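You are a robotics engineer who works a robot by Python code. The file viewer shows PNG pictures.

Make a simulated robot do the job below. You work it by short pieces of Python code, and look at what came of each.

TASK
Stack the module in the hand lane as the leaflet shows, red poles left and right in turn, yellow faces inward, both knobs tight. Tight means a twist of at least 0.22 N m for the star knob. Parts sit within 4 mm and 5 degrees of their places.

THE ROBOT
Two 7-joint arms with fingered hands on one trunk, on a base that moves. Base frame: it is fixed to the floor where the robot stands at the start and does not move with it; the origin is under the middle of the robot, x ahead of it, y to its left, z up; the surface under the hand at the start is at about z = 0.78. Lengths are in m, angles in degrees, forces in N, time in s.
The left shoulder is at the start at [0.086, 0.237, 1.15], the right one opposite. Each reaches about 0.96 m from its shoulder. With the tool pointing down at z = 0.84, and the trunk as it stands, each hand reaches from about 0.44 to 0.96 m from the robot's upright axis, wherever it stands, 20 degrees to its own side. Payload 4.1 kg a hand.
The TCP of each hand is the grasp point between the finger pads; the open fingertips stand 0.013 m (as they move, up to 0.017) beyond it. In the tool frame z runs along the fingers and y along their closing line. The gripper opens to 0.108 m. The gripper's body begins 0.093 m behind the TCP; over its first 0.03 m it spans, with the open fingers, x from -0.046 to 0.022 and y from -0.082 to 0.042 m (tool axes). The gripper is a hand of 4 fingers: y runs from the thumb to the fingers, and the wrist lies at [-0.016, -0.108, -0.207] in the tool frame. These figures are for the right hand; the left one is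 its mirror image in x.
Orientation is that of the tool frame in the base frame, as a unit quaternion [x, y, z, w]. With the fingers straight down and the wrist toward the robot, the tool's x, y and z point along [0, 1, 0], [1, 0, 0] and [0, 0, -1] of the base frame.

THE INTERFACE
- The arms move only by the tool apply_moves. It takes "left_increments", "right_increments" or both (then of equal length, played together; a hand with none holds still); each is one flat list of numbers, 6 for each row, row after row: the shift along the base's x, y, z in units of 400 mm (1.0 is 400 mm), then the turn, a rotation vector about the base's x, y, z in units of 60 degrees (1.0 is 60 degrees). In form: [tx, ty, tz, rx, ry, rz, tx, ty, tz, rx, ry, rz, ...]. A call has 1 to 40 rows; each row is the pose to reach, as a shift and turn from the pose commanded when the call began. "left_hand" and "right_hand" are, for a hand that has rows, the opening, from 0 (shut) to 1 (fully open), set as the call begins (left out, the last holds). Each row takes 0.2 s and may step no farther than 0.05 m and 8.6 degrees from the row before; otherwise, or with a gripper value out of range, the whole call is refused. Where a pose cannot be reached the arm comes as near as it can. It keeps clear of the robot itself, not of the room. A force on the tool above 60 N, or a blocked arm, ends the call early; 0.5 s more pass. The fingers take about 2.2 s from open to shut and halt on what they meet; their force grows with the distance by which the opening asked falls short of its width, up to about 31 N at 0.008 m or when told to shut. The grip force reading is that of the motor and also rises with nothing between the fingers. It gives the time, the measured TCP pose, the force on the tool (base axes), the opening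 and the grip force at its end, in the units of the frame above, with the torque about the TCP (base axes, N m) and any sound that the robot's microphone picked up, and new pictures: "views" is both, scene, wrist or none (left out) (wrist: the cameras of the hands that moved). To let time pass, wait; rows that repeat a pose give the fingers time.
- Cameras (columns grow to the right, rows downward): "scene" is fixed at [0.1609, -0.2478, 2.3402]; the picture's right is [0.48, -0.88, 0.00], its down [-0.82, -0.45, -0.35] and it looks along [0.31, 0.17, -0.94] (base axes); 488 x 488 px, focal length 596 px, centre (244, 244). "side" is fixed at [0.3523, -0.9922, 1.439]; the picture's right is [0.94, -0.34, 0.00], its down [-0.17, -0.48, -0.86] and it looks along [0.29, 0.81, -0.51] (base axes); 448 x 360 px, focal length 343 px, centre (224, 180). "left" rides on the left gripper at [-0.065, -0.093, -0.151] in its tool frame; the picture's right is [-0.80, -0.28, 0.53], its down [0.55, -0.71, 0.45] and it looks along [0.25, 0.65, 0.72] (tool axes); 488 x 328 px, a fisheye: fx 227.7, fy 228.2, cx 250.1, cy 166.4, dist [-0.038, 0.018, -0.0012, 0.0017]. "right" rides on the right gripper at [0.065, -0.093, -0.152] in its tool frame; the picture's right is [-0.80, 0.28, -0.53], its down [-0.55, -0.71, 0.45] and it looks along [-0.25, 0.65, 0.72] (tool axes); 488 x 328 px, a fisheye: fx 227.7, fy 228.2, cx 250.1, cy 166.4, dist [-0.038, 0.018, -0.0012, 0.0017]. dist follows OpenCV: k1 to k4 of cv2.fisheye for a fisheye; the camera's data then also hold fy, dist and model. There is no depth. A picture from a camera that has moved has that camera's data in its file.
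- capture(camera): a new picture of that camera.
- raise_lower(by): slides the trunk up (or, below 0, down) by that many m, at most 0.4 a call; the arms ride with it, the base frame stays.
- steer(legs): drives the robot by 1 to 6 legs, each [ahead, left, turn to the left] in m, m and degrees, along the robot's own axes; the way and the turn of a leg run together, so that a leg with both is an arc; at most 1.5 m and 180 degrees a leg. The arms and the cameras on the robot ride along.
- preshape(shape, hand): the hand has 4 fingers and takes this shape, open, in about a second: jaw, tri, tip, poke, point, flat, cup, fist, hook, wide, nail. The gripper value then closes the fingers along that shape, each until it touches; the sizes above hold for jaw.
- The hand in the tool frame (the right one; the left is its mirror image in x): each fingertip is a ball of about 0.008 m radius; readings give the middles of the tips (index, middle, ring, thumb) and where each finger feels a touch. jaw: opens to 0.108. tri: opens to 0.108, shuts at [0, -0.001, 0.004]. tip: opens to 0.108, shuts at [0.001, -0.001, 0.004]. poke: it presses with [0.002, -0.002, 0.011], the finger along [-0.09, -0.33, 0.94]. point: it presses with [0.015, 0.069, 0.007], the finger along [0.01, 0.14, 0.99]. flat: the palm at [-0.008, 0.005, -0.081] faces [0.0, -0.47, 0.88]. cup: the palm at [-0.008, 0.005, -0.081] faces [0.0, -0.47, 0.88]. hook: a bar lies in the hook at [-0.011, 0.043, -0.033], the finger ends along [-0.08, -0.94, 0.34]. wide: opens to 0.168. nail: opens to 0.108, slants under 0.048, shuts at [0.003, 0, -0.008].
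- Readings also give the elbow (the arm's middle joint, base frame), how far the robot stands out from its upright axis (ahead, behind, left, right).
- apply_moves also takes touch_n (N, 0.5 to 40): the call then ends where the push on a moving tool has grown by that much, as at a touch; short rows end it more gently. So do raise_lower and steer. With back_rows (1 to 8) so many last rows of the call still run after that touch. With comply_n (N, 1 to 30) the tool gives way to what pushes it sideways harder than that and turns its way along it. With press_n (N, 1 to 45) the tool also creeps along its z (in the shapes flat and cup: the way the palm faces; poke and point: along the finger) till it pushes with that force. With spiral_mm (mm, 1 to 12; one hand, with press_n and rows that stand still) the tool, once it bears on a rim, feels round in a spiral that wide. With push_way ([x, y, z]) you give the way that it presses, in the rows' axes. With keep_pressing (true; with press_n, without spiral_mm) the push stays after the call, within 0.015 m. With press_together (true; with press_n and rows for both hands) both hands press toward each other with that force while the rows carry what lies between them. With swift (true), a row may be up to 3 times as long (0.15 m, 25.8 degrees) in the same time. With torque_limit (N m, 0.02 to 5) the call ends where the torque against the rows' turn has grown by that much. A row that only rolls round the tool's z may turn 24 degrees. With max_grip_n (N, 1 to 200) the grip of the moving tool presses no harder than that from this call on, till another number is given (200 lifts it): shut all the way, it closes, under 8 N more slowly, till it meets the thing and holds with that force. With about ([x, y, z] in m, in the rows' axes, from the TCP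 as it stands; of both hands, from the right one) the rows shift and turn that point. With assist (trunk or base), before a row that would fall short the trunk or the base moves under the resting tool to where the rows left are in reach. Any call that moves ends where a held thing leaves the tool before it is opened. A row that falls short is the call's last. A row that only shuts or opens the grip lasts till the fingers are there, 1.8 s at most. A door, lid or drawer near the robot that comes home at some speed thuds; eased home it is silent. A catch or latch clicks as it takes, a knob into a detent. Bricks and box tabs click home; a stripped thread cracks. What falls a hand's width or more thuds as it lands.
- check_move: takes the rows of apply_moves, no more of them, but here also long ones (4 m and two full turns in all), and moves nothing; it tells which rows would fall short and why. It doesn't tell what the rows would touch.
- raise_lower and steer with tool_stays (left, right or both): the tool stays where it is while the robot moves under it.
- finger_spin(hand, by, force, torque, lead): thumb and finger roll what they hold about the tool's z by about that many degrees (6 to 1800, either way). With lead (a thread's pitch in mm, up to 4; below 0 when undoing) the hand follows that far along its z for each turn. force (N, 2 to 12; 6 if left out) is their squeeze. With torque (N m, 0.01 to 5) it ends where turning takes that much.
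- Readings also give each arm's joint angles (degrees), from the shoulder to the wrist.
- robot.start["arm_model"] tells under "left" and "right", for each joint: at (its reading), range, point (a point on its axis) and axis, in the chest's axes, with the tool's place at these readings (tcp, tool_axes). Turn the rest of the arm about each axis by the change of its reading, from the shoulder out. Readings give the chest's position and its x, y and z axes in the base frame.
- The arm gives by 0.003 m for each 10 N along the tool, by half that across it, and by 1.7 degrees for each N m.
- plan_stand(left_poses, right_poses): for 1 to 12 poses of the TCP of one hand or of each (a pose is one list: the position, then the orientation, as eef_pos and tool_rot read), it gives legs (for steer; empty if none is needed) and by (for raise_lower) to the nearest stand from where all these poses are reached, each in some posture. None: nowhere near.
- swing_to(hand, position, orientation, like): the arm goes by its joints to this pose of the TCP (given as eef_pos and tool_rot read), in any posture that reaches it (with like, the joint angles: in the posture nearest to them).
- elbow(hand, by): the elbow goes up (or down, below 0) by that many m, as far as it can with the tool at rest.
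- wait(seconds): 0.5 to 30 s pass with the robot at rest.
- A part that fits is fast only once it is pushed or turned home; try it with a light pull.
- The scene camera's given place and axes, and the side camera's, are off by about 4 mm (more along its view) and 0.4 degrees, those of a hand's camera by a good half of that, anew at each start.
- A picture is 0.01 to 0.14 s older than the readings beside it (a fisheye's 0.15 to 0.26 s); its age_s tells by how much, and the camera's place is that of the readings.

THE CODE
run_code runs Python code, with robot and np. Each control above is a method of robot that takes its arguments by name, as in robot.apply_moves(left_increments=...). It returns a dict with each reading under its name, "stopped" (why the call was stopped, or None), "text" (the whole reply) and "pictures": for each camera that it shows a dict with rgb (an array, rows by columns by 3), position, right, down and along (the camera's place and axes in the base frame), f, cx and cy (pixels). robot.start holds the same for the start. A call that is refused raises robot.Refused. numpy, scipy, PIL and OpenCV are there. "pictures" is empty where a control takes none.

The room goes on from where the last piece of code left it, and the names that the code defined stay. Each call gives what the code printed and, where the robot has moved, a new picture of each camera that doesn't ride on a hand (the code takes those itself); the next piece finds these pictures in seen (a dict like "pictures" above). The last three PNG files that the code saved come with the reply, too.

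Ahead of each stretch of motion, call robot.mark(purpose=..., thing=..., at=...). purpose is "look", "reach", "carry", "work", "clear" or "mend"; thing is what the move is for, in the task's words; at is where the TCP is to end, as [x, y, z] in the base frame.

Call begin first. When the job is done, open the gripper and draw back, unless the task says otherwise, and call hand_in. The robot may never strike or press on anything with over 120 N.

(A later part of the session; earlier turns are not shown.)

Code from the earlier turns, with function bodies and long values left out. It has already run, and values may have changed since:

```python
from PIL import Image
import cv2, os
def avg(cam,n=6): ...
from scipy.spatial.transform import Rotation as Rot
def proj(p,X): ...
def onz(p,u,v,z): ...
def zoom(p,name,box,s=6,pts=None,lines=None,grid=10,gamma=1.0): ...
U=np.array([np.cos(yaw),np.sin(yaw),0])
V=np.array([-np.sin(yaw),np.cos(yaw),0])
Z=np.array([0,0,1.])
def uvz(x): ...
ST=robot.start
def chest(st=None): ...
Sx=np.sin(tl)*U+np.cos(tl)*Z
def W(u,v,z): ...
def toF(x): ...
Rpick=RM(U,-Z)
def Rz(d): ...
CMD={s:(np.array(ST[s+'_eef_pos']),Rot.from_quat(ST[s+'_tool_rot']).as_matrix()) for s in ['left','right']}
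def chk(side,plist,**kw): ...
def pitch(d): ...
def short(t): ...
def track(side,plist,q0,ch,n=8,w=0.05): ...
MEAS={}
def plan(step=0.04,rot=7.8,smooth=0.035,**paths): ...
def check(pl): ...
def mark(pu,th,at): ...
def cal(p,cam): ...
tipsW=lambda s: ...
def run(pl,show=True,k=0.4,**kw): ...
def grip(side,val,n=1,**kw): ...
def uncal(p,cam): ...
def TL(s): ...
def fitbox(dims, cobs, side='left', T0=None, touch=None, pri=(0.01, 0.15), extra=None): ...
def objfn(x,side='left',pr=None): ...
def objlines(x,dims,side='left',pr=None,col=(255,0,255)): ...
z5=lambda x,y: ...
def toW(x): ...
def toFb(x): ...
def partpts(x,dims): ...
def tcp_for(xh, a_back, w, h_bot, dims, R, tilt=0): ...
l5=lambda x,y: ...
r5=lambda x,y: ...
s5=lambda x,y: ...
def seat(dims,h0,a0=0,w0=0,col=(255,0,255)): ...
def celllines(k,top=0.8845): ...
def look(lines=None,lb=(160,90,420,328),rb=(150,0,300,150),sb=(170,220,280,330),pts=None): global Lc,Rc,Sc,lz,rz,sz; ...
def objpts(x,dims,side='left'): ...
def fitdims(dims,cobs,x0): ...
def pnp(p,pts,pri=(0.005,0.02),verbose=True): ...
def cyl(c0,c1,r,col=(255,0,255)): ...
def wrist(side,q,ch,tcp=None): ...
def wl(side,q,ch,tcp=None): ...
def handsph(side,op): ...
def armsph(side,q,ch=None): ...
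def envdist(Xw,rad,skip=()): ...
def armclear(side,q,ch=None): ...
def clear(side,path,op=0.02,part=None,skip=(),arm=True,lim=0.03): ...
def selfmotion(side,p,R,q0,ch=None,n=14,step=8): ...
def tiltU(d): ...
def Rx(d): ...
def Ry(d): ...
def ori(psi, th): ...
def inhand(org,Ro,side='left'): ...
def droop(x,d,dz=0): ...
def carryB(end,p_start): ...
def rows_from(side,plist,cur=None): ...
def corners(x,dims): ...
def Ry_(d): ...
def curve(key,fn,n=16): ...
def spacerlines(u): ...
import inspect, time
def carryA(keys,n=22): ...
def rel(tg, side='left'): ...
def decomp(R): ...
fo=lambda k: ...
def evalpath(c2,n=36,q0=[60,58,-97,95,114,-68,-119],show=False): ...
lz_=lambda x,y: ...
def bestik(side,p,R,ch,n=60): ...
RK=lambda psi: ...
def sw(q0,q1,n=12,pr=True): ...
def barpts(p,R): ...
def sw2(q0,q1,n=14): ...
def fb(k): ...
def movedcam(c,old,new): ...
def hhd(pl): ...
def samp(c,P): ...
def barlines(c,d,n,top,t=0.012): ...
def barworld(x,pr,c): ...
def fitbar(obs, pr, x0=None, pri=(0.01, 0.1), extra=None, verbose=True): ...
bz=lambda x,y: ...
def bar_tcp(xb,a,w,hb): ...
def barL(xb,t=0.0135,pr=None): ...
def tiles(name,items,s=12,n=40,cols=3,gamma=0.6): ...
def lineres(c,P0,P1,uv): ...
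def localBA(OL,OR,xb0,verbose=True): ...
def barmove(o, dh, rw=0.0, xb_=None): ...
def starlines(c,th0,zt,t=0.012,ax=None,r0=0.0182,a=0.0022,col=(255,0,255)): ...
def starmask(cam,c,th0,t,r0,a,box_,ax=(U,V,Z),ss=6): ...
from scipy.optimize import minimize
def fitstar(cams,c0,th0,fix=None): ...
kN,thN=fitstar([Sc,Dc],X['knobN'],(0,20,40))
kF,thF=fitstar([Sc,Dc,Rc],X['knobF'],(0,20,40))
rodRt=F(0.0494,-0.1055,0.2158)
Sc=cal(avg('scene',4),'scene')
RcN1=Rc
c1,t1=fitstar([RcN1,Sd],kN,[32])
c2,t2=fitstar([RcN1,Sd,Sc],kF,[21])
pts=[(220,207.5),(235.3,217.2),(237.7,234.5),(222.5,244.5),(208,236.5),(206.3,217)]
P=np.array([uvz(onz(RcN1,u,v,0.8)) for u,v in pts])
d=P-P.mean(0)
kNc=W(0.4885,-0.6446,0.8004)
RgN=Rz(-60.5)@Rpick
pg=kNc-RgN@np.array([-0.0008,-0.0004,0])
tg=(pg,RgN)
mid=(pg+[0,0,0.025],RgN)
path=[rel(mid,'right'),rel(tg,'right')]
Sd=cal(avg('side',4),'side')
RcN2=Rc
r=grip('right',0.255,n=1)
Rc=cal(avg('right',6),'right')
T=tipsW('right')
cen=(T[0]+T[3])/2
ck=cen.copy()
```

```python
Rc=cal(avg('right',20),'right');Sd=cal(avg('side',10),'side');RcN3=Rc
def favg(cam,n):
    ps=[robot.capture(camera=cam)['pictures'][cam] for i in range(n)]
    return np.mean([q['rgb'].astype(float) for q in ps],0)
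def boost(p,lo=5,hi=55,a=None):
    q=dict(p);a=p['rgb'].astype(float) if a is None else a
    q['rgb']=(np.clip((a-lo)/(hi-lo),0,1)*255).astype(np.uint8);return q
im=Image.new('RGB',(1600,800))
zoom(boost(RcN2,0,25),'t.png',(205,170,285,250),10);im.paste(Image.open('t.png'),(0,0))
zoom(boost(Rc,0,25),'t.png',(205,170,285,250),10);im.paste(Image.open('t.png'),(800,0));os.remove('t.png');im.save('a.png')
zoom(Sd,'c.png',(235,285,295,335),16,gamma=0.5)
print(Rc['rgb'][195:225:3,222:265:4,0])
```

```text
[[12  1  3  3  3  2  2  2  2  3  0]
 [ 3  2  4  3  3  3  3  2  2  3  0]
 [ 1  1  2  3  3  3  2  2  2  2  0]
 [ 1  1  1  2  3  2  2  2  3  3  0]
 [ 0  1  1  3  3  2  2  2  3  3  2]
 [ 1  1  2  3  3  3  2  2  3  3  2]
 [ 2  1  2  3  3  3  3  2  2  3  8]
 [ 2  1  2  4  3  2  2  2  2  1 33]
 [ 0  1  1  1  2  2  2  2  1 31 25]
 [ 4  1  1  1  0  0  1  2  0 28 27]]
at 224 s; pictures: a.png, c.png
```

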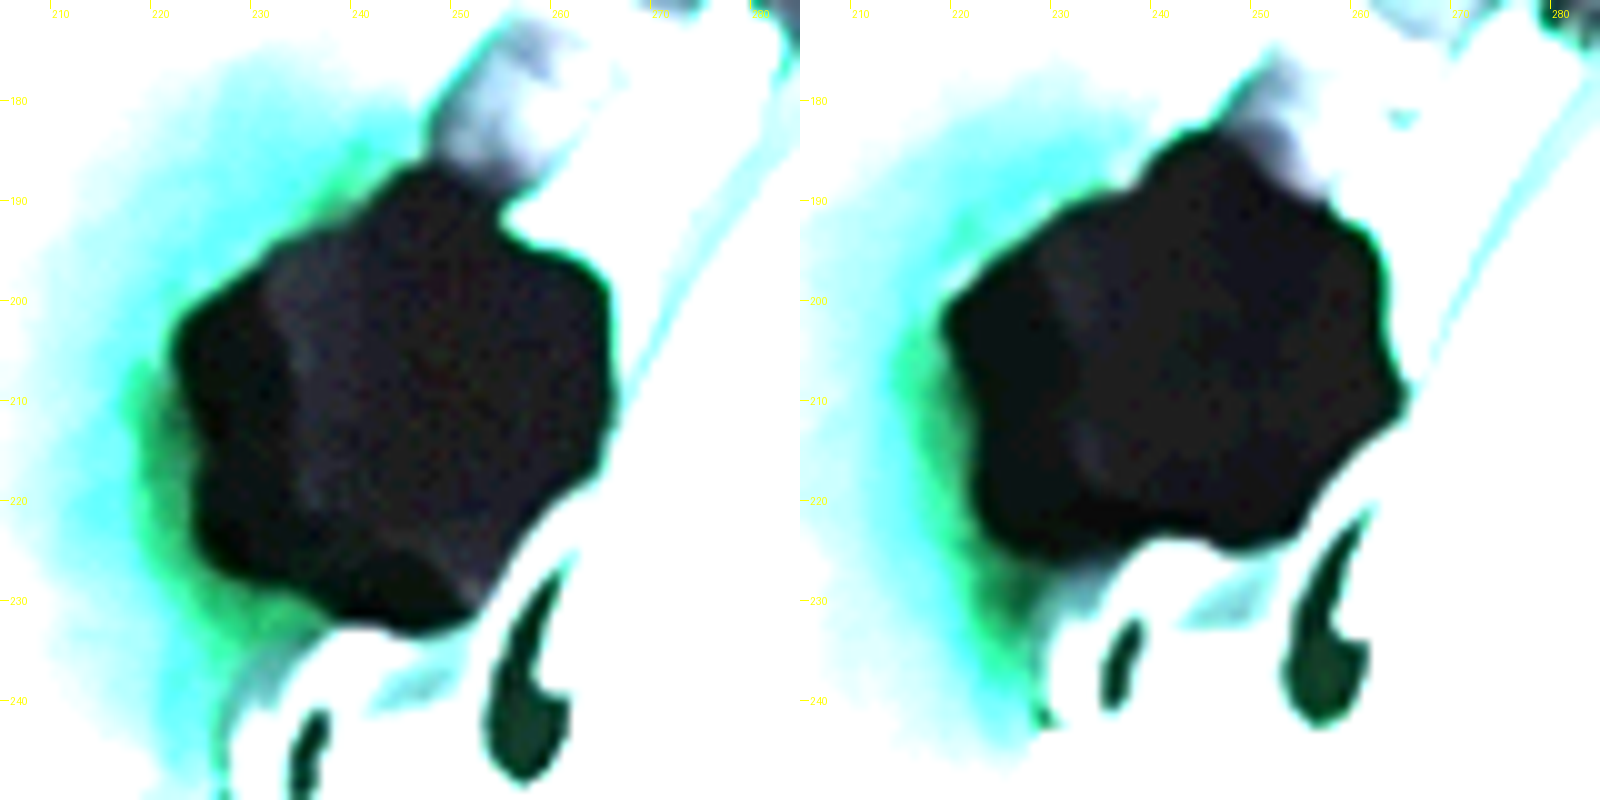

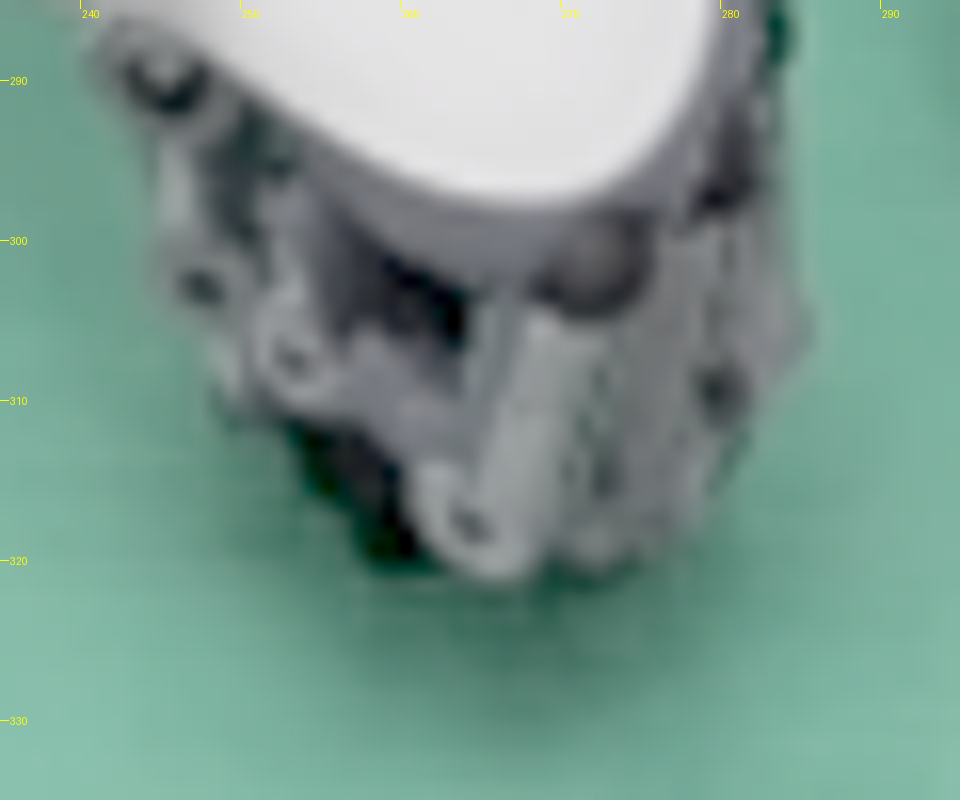

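```python
def shift(p,q,b):
    g=lambda c:c['rgb'][b[1]:b[3],b[0]:b[2]].astype(np.float32).mean(2)
    w=np.eye(2,3,dtype=np.float32)
    cc,w=cv2.findTransformECC(g(p),g(q),w,cv2.MOTION_TRANSLATION,(3,100,1e-6),None,1);return w[:,2].round(2),round(cc,3)
u,v=proj(RcN2,kF)[0].astype(int);print(u,v)
print('far knob',shift(RcN2,RcN3,(u-28,v-28,u+28,v+28)))
print('extinguisher',shift(RcN2,RcN3,(215,5,310,90)))
print('knob',shift(RcN2,RcN3,(212,185,245,222)))
zoom(RcN3,'a.png',(0,0,488,328),3,gamma=0.7,grid=50,lines=starlines(c2,t2,0.8,t=0.014,r0=0.018,a=0.0015))
print(robot.wait.__doc__)
```

```text
155 82
far knob (array([-1.23, -0.54], dtype=float32), 0.996)
extinguisher (array([-0.26, -0.24], dtype=float32), 0.996)
knob (array([-2.25, -2.46], dtype=float32), 0.961)
None
at 224 s; pictures: a.png
```

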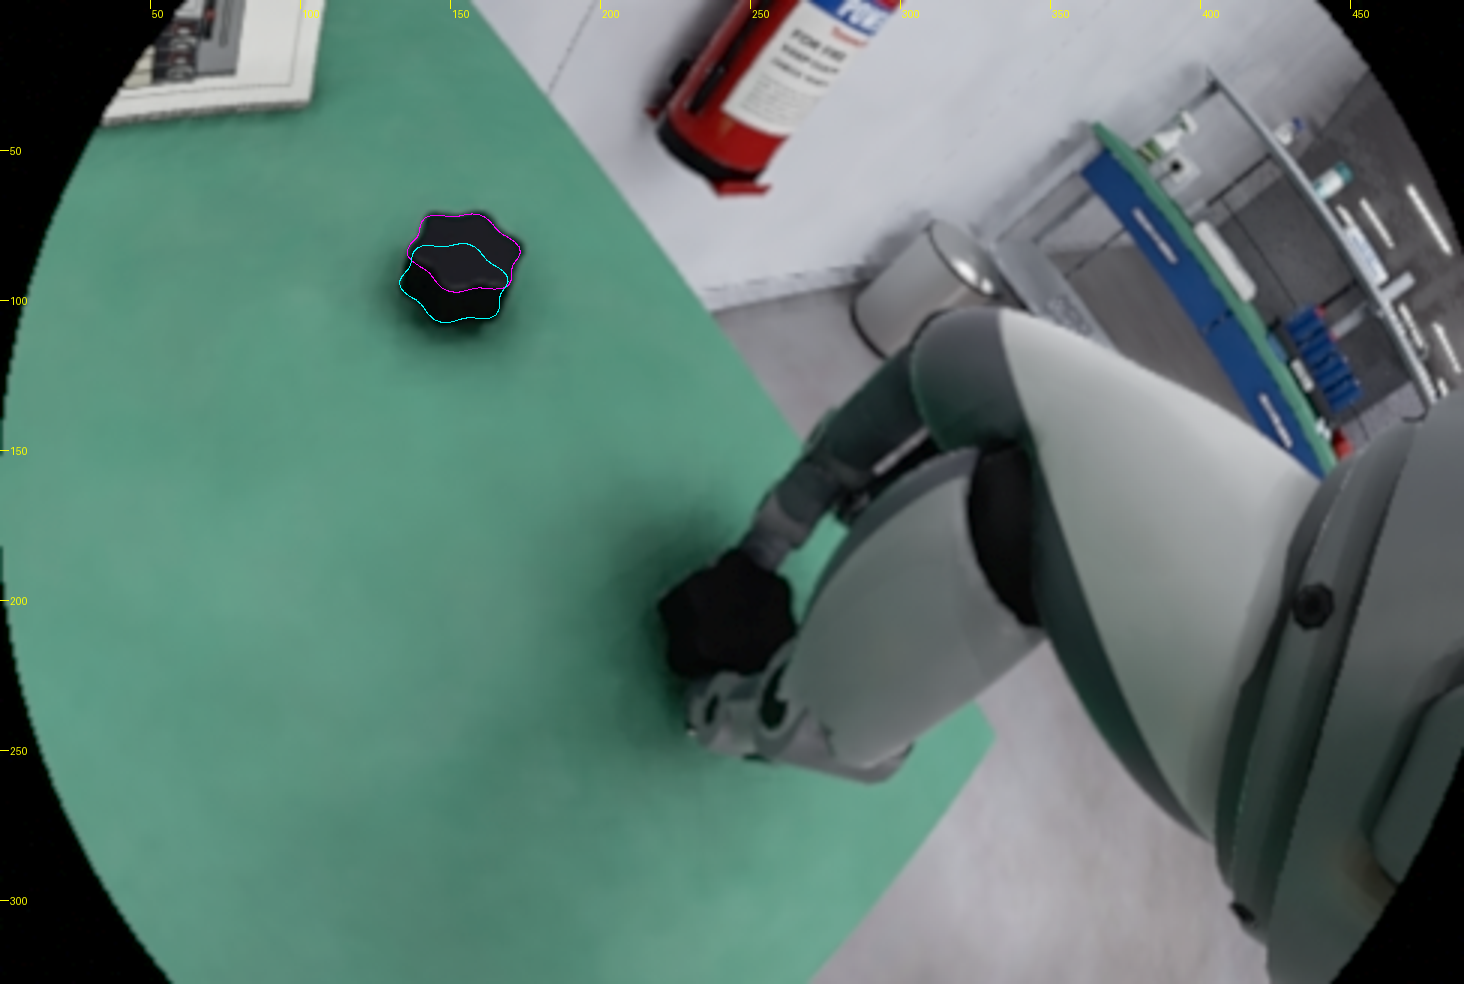

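```python
def fitheld(cam,c0,th0,ax,keep,b=(205,170,285,245),tilt=False,t=0.015):
    g=cam['rgb'][b[1]:b[3],b[0]:b[2]].astype(float)
    lum=g.mean(2);s_=np.clip(1-(lum-4)/30.,0,1)
    yy,xx=np.mgrid[b[1]:b[3],b[0]:b[2]];m=keep(xx+0.5,yy+0.5)
    e1,e2,e3=ax
    def pose(x):
        Rt=Rot.from_rotvec(np.radians(x[4]*e1+x[5]*e2)).as_matrix() if tilt else np.eye(3)
        return c0+(x[0]*e1+x[1]*e2)*0.001,tuple(Rt@e for e in ax)
    def f(x):
        c,a=pose(x);return (((starmask(cam,c,th0+x[2]*3,t+x[3]*0.001,0.0176,0.0015,np.array(b),a)-s_)*m)**2).sum()+x[3]**2*0.3
    s=minimize(f,np.zeros(6 if tilt else 4),method='Powell',options=dict(xtol=0.02,ftol=1e-3))
    c,a=pose(s.x);print(s.x.round(2),round(s.fun,1));return c,a,th0+s.x[2]*3,t+s.x[3]*0.001
keep=lambda x,y:(y<222)&((x<258)|(y<208))&(x<267)&~((x>246)&(x<259)&(y<192))
c,a,th,t=fitheld(RcN3,kNc,31,(U,V,Z),keep)
pm,Rm=MEAS['right'];kTool=Rm.T@(c-pm);print(uvz(c),kTool,th)
zoom(RcN3,'a.png',(205,170,285,250),12,gamma=0.4,lines=starlines(c,th,0,t=t,ax=a,r0=0.0176,a=0.0015))
kAxT=Rm.T@Z;kE1T=Rm.T@(np.cos(np.radians(th))*U+np.sin(np.radians(th))*V);print(kAxT,kE1T)
```

```text
[ 3.   -1.78 -1.18  5.77] 62.3
[ 0.4915 -0.6464  0.8004] [ 0.0033  0.0027 -0.0026] 27.453368499687844
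[ 0.0056  0.0021 -1.    ] [0.9994 0.0329 0.0057]
at 224 s; pictures: a.png
```

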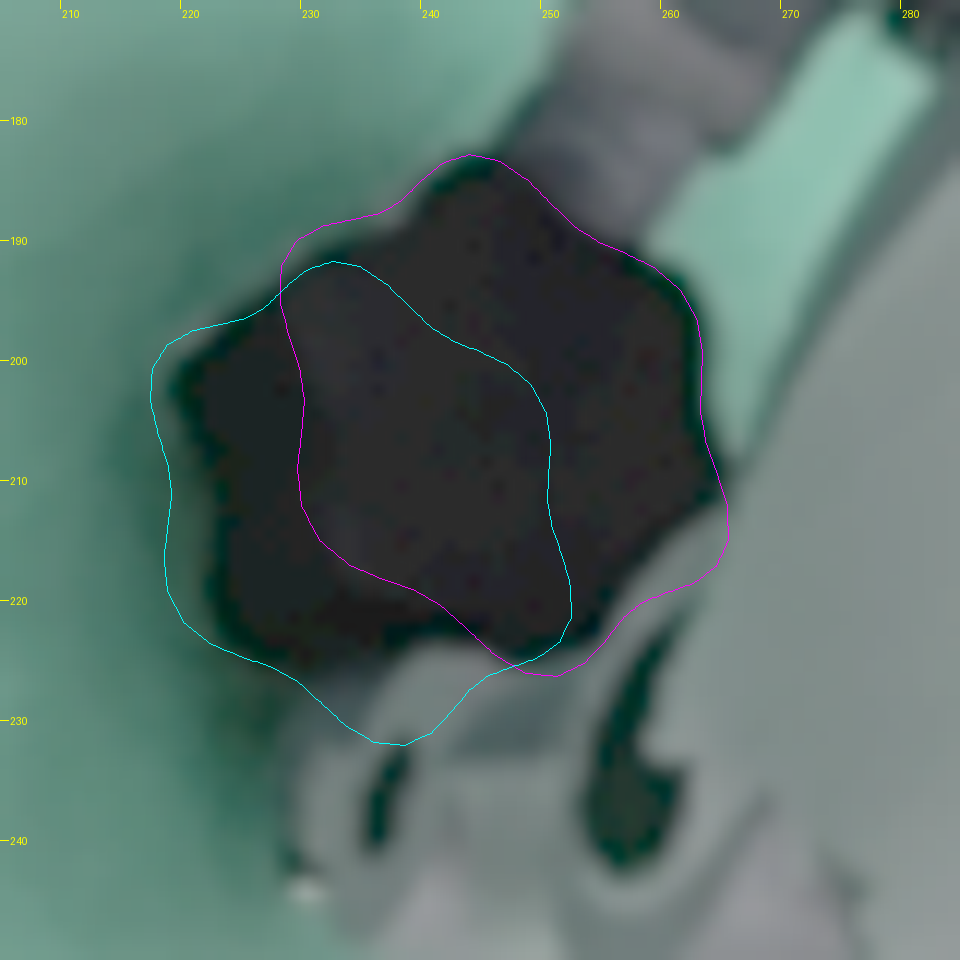

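```python
kTool=np.array([0.003,0.0003,-0.004])   # top centre of the knob in the tool frame
def atrod(rod,psi,gap,off=kTool):  # gap: boss underside over the rod tip (knob 21 mm high)
    R=RK(psi);return rod+Sx*(gap+0.021)-R@off,R
k0=list(uvz(CMD['right'][0]))+[-60.5,0,0]
for psi0 in (30,60):
    hv=atrod(rodRt,psi0,0.028);ke=uvz(hv[0])
    def fk2(k): return W(*k[:3]),pitch(-k[4])@Rz(k[3])@Rpick
    keys=[k0,[k0[0]+0.001,k0[1]+0.004,0.85,-58,0,0],[0.52,-0.55,0.99,-35,6,0],[0.585,-0.39,1.10,psi0/2-12,16,0],[ke[0]+0.004,ke[1]-0.055,ke[2]+0.033,psi0-6,23.5,0],list(ke)+[psi0,24.7,0]]
    path=curve(keys,fk2,20)
    print(psi0,np.degrees(Rot.from_matrix(path[-1][1]@hv[1].T).magnitude()),clear('right',path,0.033,lim=0.05,skip=('table',)))
    turn=[atrod(rodRt,p,0.0) for p in range(psi0,-151,-30)]
    print(short(chk('right',path[1::2]+turn)))
    for t,p in zip(track('right',path[1::2]+turn,ST['right_joint angles'],chest(),n=3),[None]*10+list(range(psi0,-151,-30))): print('  ',p,t)
```

```text
30 1.0700336344750164e-14 {'hand-back': (29.3, 1.0), 'hand-white': (44.3, 1.0), 'hand-rodR': (36.7, 1.0), 'hand-gusR3': (32.1, 1.0), 'hand-barS': (43.3, 1.0), 'q_end': [92.0, 38.0, -99.0, 93.0, 104.0, -47.0, 20.0], 'minmargin': 30}
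right hand would fall short: row 17 (row 17: joint 6 at its end (1 is at the shoulder); short by 0.002 m and 18.0 degrees; no clear posture reaches the last pose from here; it does with the base 0.1 m ahead and 0.0 to the left; it does with the tool turned by [18.0, -23.0, -6.0] degrees about the base axes; with assist the robot looks for a place from which the rows are in reach)
   None (array([  53.,   58., -114.,   75.,   18.,  -36.,  133.]), 32, np.float64(0.0), array([ 0.21, -0.54,  1.29]))
   None (array([  55.,   63., -112.,   81.,   19.,  -39.,  130.]), 34, np.float64(0.0), array([ 0.19, -0.56,  1.31]))
   None (array([  63.,   69., -114.,   94.,   21.,  -41.,  120.]), 33, np.float64(0.0), array([ 0.19, -0.57,  1.36]))
   None (array([  74.,   73., -116.,  107.,   30.,  -42.,  103.]), 31, np.float64(0.0), array([ 0.19, -0.57,  1.42]))
   None (array([  87.,   71., -119.,  113.,   47.,  -39.,   80.]), 28, np.float64(0.0), array([ 0.22, -0.56,  1.48]))
   None (array([  98.,   63., -119.,  113.,   73.,  -35.,   54.]), 27, np.float64(0.0), array([ 0.27, -0.52,  1.52]))
   None (array([  99.,   51., -112.,  103.,   96.,  -39.,   32.]), 30, np.float64(0.0), array([ 0.34, -0.48,  1.51]))
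   None (array([  97.,   43., -104.,   94.,  107.,  -46.,   21.]), 38, np.float64(0.0), array([ 0.38, -0.44,  1.49]))
   None (array([  95.,   40., -102.,   93.,  107.,  -46.,   19.]), 44, np.float64(0.0), array([ 0.39, -0.43,  1.48]))
   None (array([  93.,   38., -102.,   93.,  106.,  -45.,   19.]), 45, np.float64(0.0), array([ 0.4 , -0.42,  1.46]))
   30 (array([  91.,   38., -103.,   95.,  102.,  -42.,   21.]), 44, np.float64(0.0), array([ 0.4 , -0.42,  1.45]))
   0 (array([ 100.,   34., -115.,  102.,   83.,  -45.,   70.]), 32, np.float64(0.0), array([ 0.41, -0.39,  1.49]))
   -30 (array([ 103.,   27., -116.,  100.,   84.,  -61.,  100.]), 31, np.float64(0.0), array([ 0.44, -0.34,  1.5 ]))
   -60 (array([ 103.,   17., -116.,   90.,   96.,  -78.,  120.]), 31, np.float64(0.0), array([ 0.46, -0.29,  1.49]))
   -90 (array([ 101.,    8., -117.,   73.,  110.,  -94.,  135.]), 21, np.float64(0.0), array([ 0.47, -0.23,  1.45]))
   -120 (array([  96.,   -3., -120.,   45.,  122., -110.,  148.]), 5, np.float64(0.0), array([ 0.47, -0.18,  1.39]))
   -150 (array([  83.,   -7.,  -84.,   23.,   91., -115.,  169.]), 0, np.float64(0.159), array([ 0.46, -0.16,  1.32]))
60 4.864643965182967e-15 {'hand-back': (32.7, 1.0), 'hand-white': (42.9, 1.0), 'hand-rodR': (37.2, 1.0), 'hand-gusR3': (36.0, 1.0), 'hand-barS': (43.3, 1.0), 'q_end': [84.0, 34.0, -87.0, 77.0, 124.0, -61.0, -27.0], 'minmargin': 26}
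right hand would fall short: row 18 (row 18: joint 3, 6 at its end (1 is at the shoulder); short by 0.001 m and 19.0 degrees; no clear posture reaches the last pose from here; it does with the base 0.1 m ahead and 0.0 to the left; it does with the tool turned by [18.0, -23.0, -6.0] degrees about the base axes; with assist the robot looks for a place from which the rows are in reach)
   None (array([  53.,   58., -114.,   75.,   18.,  -36.,  133.]), 32, np.float64(0.0), array([ 0.21, -0.54,  1.29]))
   None (array([  55.,   63., -112.,   81.,   19.,  -39.,  130.]), 34, np.float64(0.0), array([ 0.19, -0.56,  1.31]))
   None (array([  63.,   69., -114.,   94.,   22.,  -42.,  120.]), 33, np.float64(0.0), array([ 0.19, -0.57,  1.36]))
   None (array([  74.,   73., -116.,  107.,   30.,  -42.,  103.]), 31, np.float64(0.0), array([ 0.19, -0.57,  1.42]))
   None (array([  89.,   71., -121.,  112.,   50.,  -34.,   73.]), 26, np.float64(0.0), array([ 0.22, -0.56,  1.48]))
   None (array([ 101.,   61., -123.,  108.,   96.,  -27.,   23.]), 22, np.float64(0.0), array([ 0.28, -0.51,  1.53]))
   None (array([  93.,   51., -102.,   92.,  121.,  -46.,  -12.]), 31, np.float64(0.0), array([ 0.34, -0.48,  1.48]))
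   None (array([ 89.,  40., -92.,  78., 128., -60., -26.]), 36, np.float64(0.0), array([ 0.39, -0.44,  1.45]))
   None (array([ 88.,  36., -90.,  77., 128., -61., -27.]), 36, np.float64(0.0), array([ 0.4 , -0.42,  1.43]))
   None (array([ 86.,  34., -89.,  77., 126., -60., -28.]), 37, np.float64(0.0), array([ 0.41, -0.41,  1.41]))
   60 (array([ 83.,  34., -90.,  79., 124., -58., -27.]), 39, np.float64(0.0), array([ 0.4 , -0.42,  1.4 ]))
   30 (array([  96.,   36., -109.,   94.,  108.,  -37.,   19.]), 38, np.float64(0.0), array([ 0.41, -0.41,  1.47]))
   0 (array([ 107.,   30., -125.,  102.,   88.,  -35.,   71.]), 22, np.float64(0.0), array([ 0.42, -0.36,  1.53]))
   -30 (array([ 109.,   23., -125.,  100.,   89.,  -52.,  101.]), 22, np.float64(0.0), array([ 0.44, -0.31,  1.53]))
   -60 (array([ 108.,   14., -123.,   90.,  102.,  -71.,  119.]), 23, np.float64(0.0), array([ 0.46, -0.26,  1.51]))
   -90 (array([ 104.,    6., -122.,   72.,  115.,  -90.,  133.]), 24, np.float64(0.0), array([ 0.47, -0.21,  1.46]))
   -120 (array([  97.,   -4., -123.,   45.,  125., -109.,  146.]), 6, np.float64(0.0), array([ 0.47, -0.17,  1.39]))
   -150 (array([  83.,   -7.,  -84.,   23.,   91., -115.,  169.]), 0, np.float64(0.159), array([ 0.46, -0.16,  1.32]))
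at 224 s; pictures: scene, side
```

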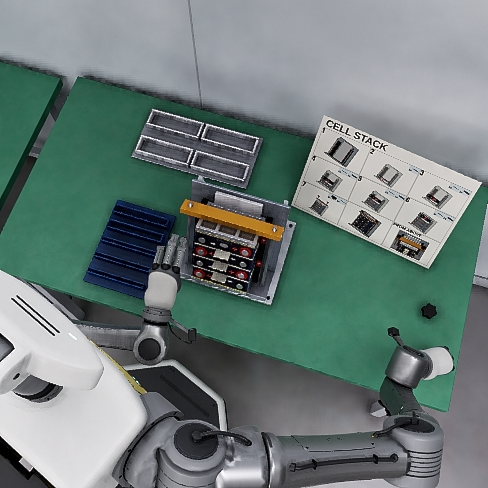

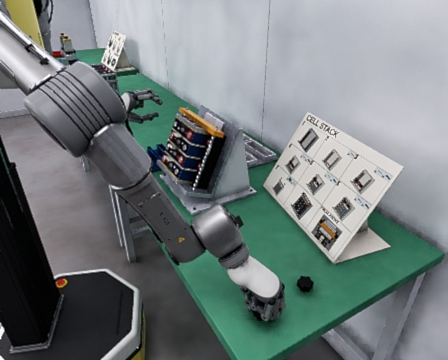

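```python
pl=plan(right=path,step=0.042,smooth=0.02)
print(len(pl['right']),check(pl))
mark('carry','star knob',atrod(rodRt,60,0)[0])
r=run(pl,right_hand=0.222);print(r['right_fingertips'],r.get('right_touch'))
Rc=cal(avg('right',8),'right');Sd=cal(avg('side',6),'side');Lc=cal(avg('left',6),'left')
def heldlines(pose=None,off=None):
    pm,Rm=MEAS['right'] if pose is None else pose
    c=pm+Rm@(kTool if off is None else off);ax=(Rm[:,0],-Rm[:,1],-Rm[:,2])
    L=starlines(c,-2,0,t=0.015,ax=ax,r0=0.0176,a=0.0015)
    th=np.radians(np.arange(0,361,20));P=[c+0.021*Rm[:,2]+0.008*(np.cos(t)*Rm[:,0]+np.sin(t)*Rm[:,1]) for t in th]
    return L+[(P[i],P[i+1],(255,255,0)) for i in range(len(P)-1)]
def show3(rod,n=90,s=11):
    for c,nm in ((Rc,'a.png'),(Lc,'b.png'),(Sd,'c.png')):
        u,v=proj(c,rod+Sx*0.022)[0].astype(int);m=n//2 if c is not Sd else n//3
        zoom(c,nm,(u-m,v-m,u+m,v+m),s*n/(2*m),gamma=0.55,pts=[rod],lines=heldlines())
show3(rodRt)
```

```text
21 every row is in reach
t 229.9 stopped None base [0.0745, 0.0692, -10.0] chest [0.0786, 0.0693, 1.397]
  right uvz [ 0.658  -0.189   1.0891] F [ 0.0458 -0.1062  0.263 ] force [1.2, 0.4, 0.1] tq [-0.02, -0.05, -0.03] w 0.0309 gf 12.4 q [86.5, 34.6, -90.1, 77.6, 127.0, -59.5, -27.9]
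  extra {'right_touch': [[0.0025, 0.0179, 0.0037], None, None, [0.0, -0.0189, 0.0028]], "right joints allow a turn about the tool's z of": [180.0, -50.0]}
  err right [1.7 1.5 1.5] [-0.    0.19 -0.01]
[[0.0006, 0.0215, 0.0034], [-0.009, -0.0034, -0.0629], [-0.0271, -0.004, -0.0705], [-0.0019, -0.0242, 0.003]] [[0.0025, 0.0179, 0.0037], None, None, [0.0, -0.0189, 0.0028]]
at 230 s; pictures: scene, side, a.png, b.png, c.png
```

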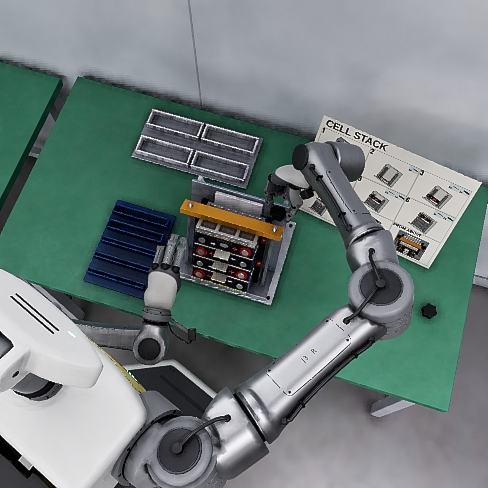

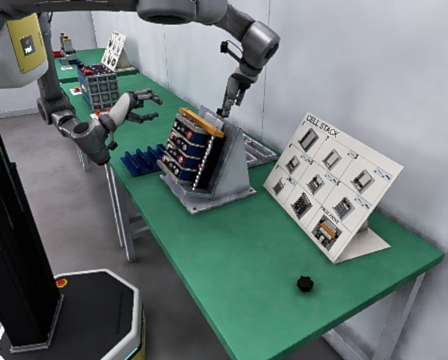

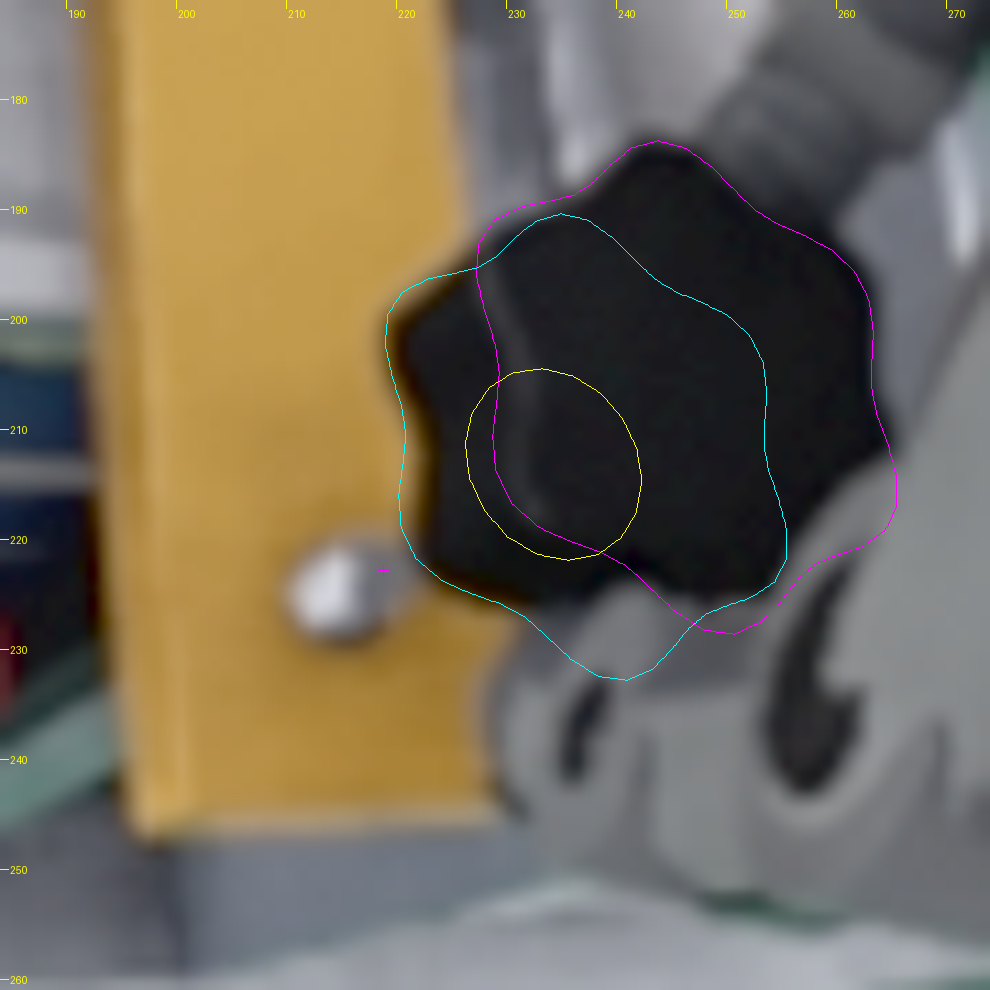

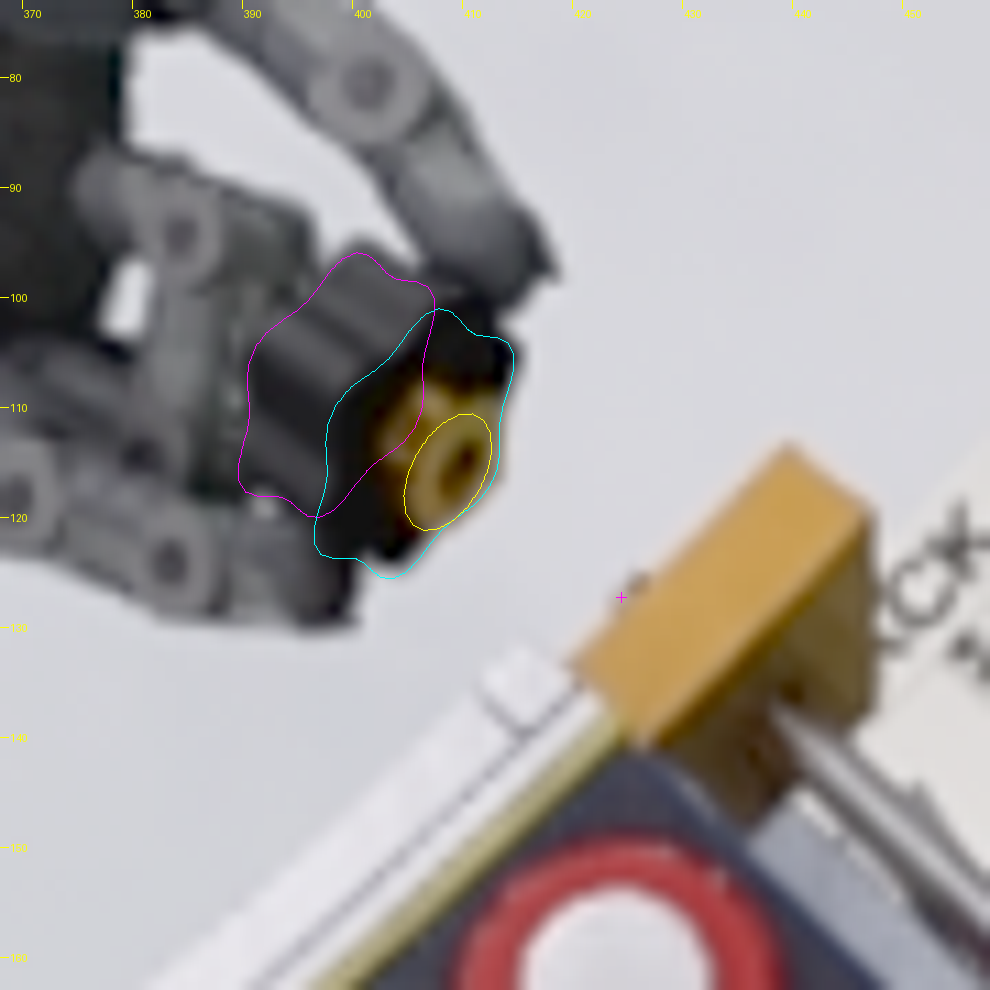

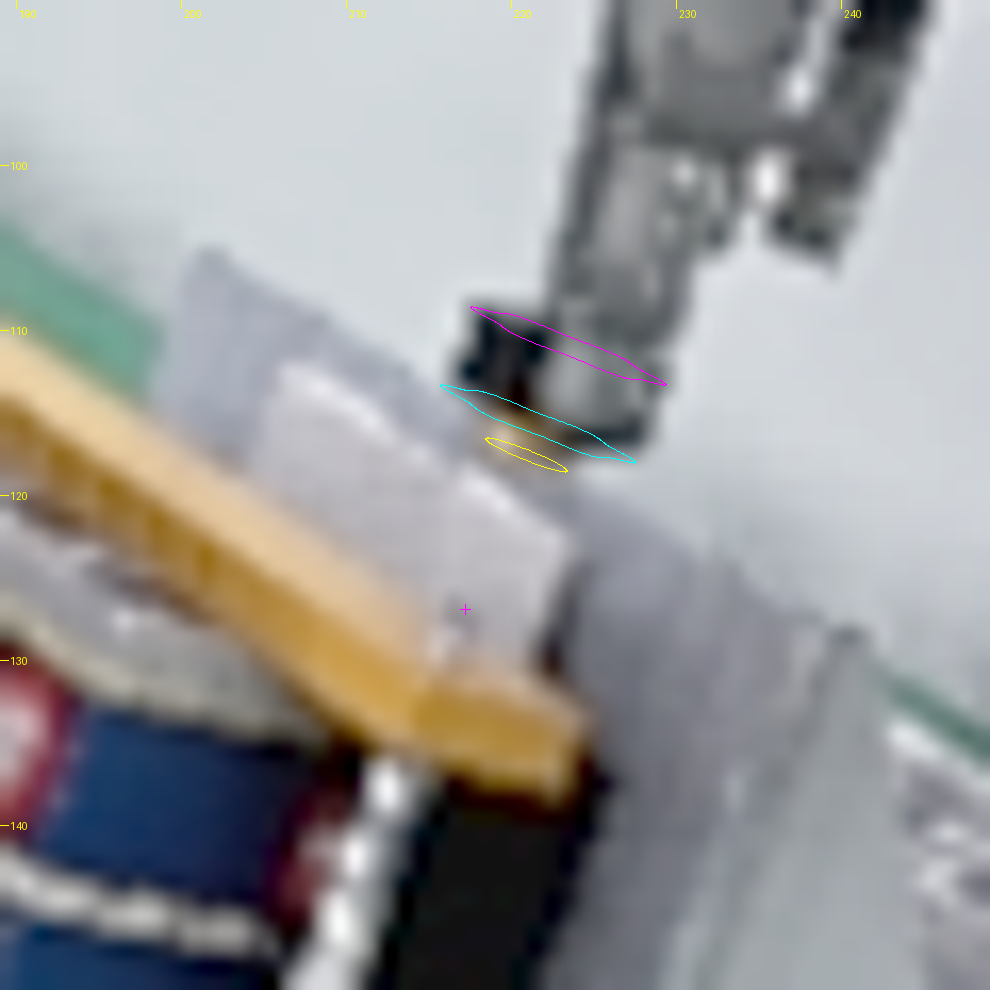

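```python
pm,Rm=MEAS['right']
boss=pm+Rm@(kTool+[0,0,0.021])
print('boss model',toF(boss),'rod',toF(rodRt))
Lc=cal(avg('left',12),'left');Rc=cal(avg('right',12),'right');Sd=cal(avg('side',12),'side');Sc=cal(avg('scene',8),'scene')
cv=tiles('a.png',[(Lc,*proj(Lc,boss)[0],dict(pts=[boss])),(Lc,*proj(Lc,rodRt)[0],dict(pts=[rodRt],lines=[(rodRt-Sx*0.03,rodRt-Sx*0.12)])),(Rc,*proj(Rc,rodRt)[0],dict(pts=[rodRt,rodRt-Sx*0.0103])),(Sd,*proj(Sd,(rodRt+boss)/2)[0],dict(pts=[rodRt,boss],lines=[(rodRt-Sx*0.03,rodRt-Sx*0.12)])),(Sc,*proj(Sc,rodRt)[0],dict(pts=[rodRt,boss])),(Sc,*proj(Sc,boss)[0],dict(lines=heldlines()))],s=18,n=30,gamma=0.7)
for c in (Lc,Rc,Sd,Sc): print(proj(c,[boss,rodRt]).round(1).tolist())
```

```text
boss model [ 0.0483 -0.1044  0.246 ] rod [ 0.0494 -0.1055  0.2158]
[[408.8, 116.0], [424.5, 127.3]]
[[234.5, 213.1], [218.9, 222.9]]
[[220.9, 117.6], [217.2, 127.0]]
[[277.1, 217.7], [275.4, 227.4]]
at 230 s; pictures: a.png
```

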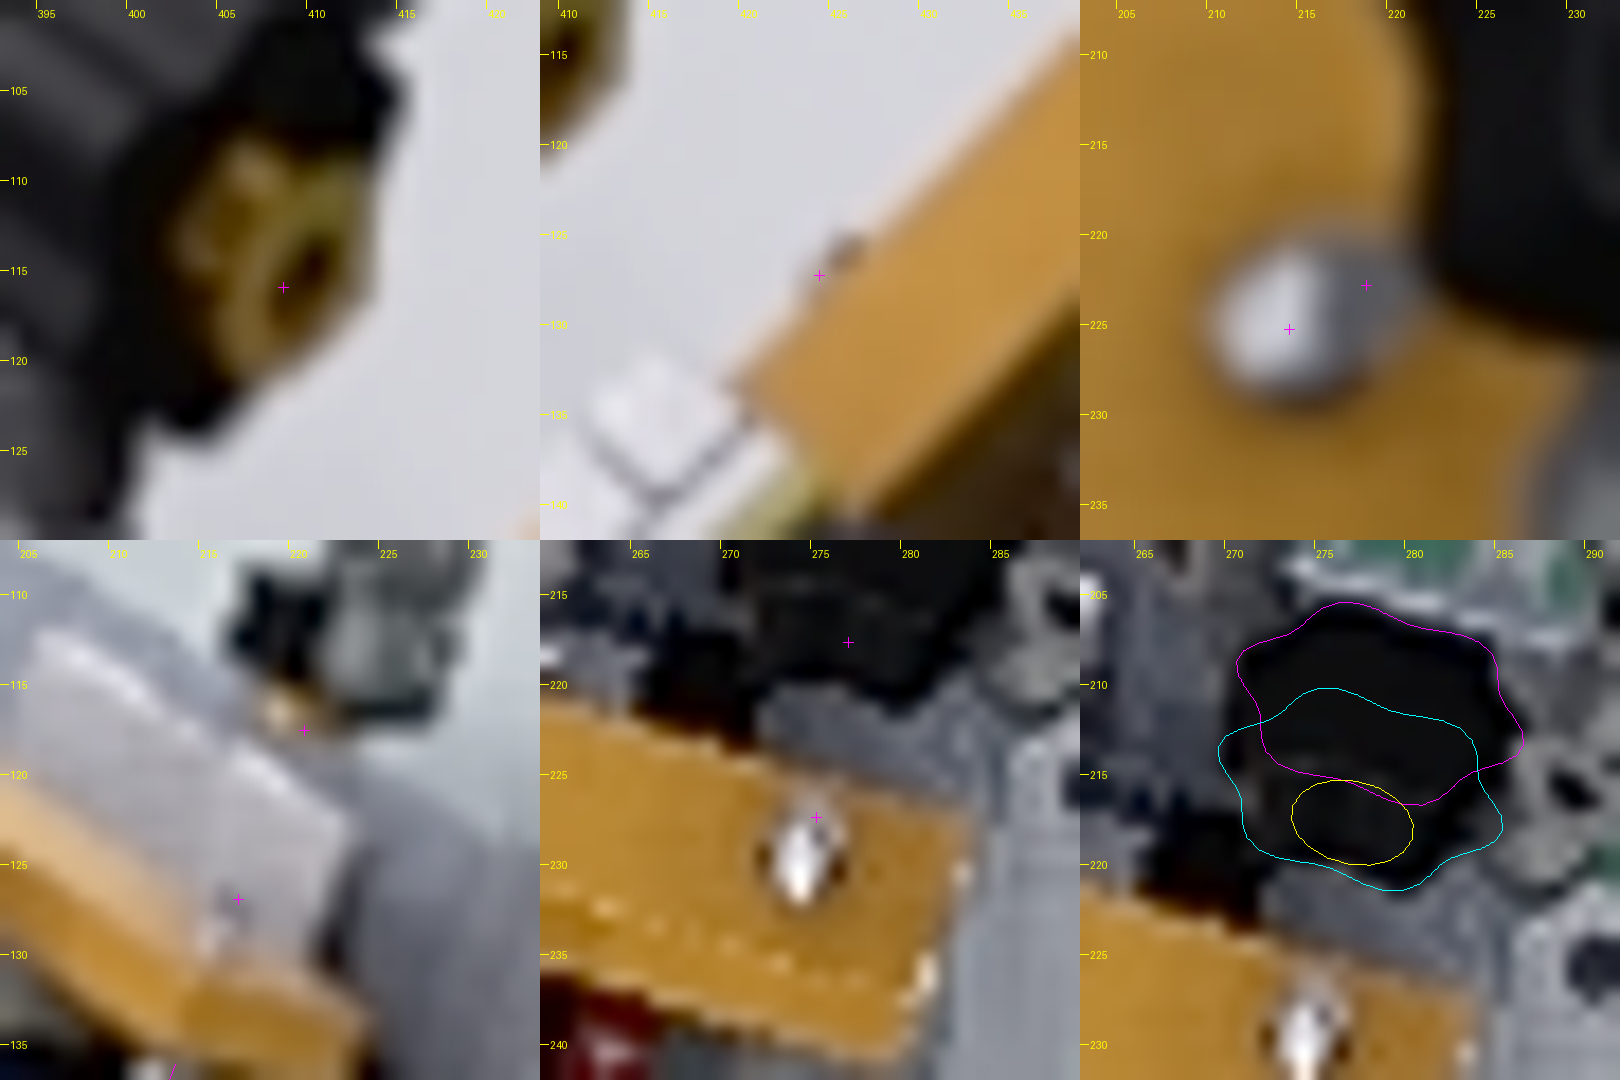

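```python
kTool=np.array([0.0025,0.0001,-0.004])
tg=atrod(rodRt,60,0.003)
print(toF(tg[0])-toF(MEAS['right'][0]))
t2_=rel(tg,'right');t1_=(t2_[0]+Sx*0.01,t2_[1])
r=run(plan(right=[t1_,t2_],step=0.009,smooth=0))
pm,Rm=MEAS['right'];boss=pm+Rm@(kTool+[0,0,0.021]);print('boss',toF(boss),'rod',toF(rodRt))
def views(rod):
    global Lc,Rc,Sd,Sc
    time.sleep(0.3)
    Lc=cal(avg('left',8),'left');Rc=cal(avg('right',8),'right');Sd=cal(avg('side',8),'side');Sc=cal(avg('scene',6),'scene')
    pm,Rm=MEAS['right'];boss=pm+Rm@(kTool+[0,0,0.021]);L=heldlines();ax=[(rod-Sx*0.03,rod-Sx*0.12,(0,255,0))]
    tiles('a.png',[(Lc,*proj(Lc,rod+Sx*0.005)[0],dict(pts=[boss,rod],lines=ax)),(Rc,*proj(Rc,rod+Sx*0.008)[0],dict(pts=[rod],lines=L)),(Sd,*proj(Sd,rod)[0],dict(pts=[rod,boss],lines=ax)),(Sc,*proj(Sc,rod)[0],dict(pts=[rod,boss]))],s=12,n=64,cols=2,gamma=0.6)
import time
views(rodRt)
```

```text
[ 0.0012 -0.0011 -0.0272]
t 231.2 stopped None base [0.0745, 0.0691, -10.0] chest [0.0792, 0.0699, 1.3973]
  right uvz [ 0.6457 -0.1908  1.0627] F [ 0.046  -0.108   0.2338] force [-1.5, -0.1, -0.6] tq [-0.03, -0.01, 0.03] w 0.0312 gf 12.8 q [84.9, 35.2, -91.9, 79.8, 126.0, -56.5, -28.0]
  extra {'right_touch': [[0.0014, 0.0188, 0.0033], None, None, [0.0001, -0.0195, 0.0025]], "right joints allow a turn about the tool's z of": [190.0, -50.0]}
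  err right [ 1.2  0.2 -1.3] [-0.    0.3  -0.01]
boss [ 0.0482 -0.1066  0.2168] rod [ 0.0494 -0.1055  0.2158]
at 231 s; pictures: scene, side, a.png
```

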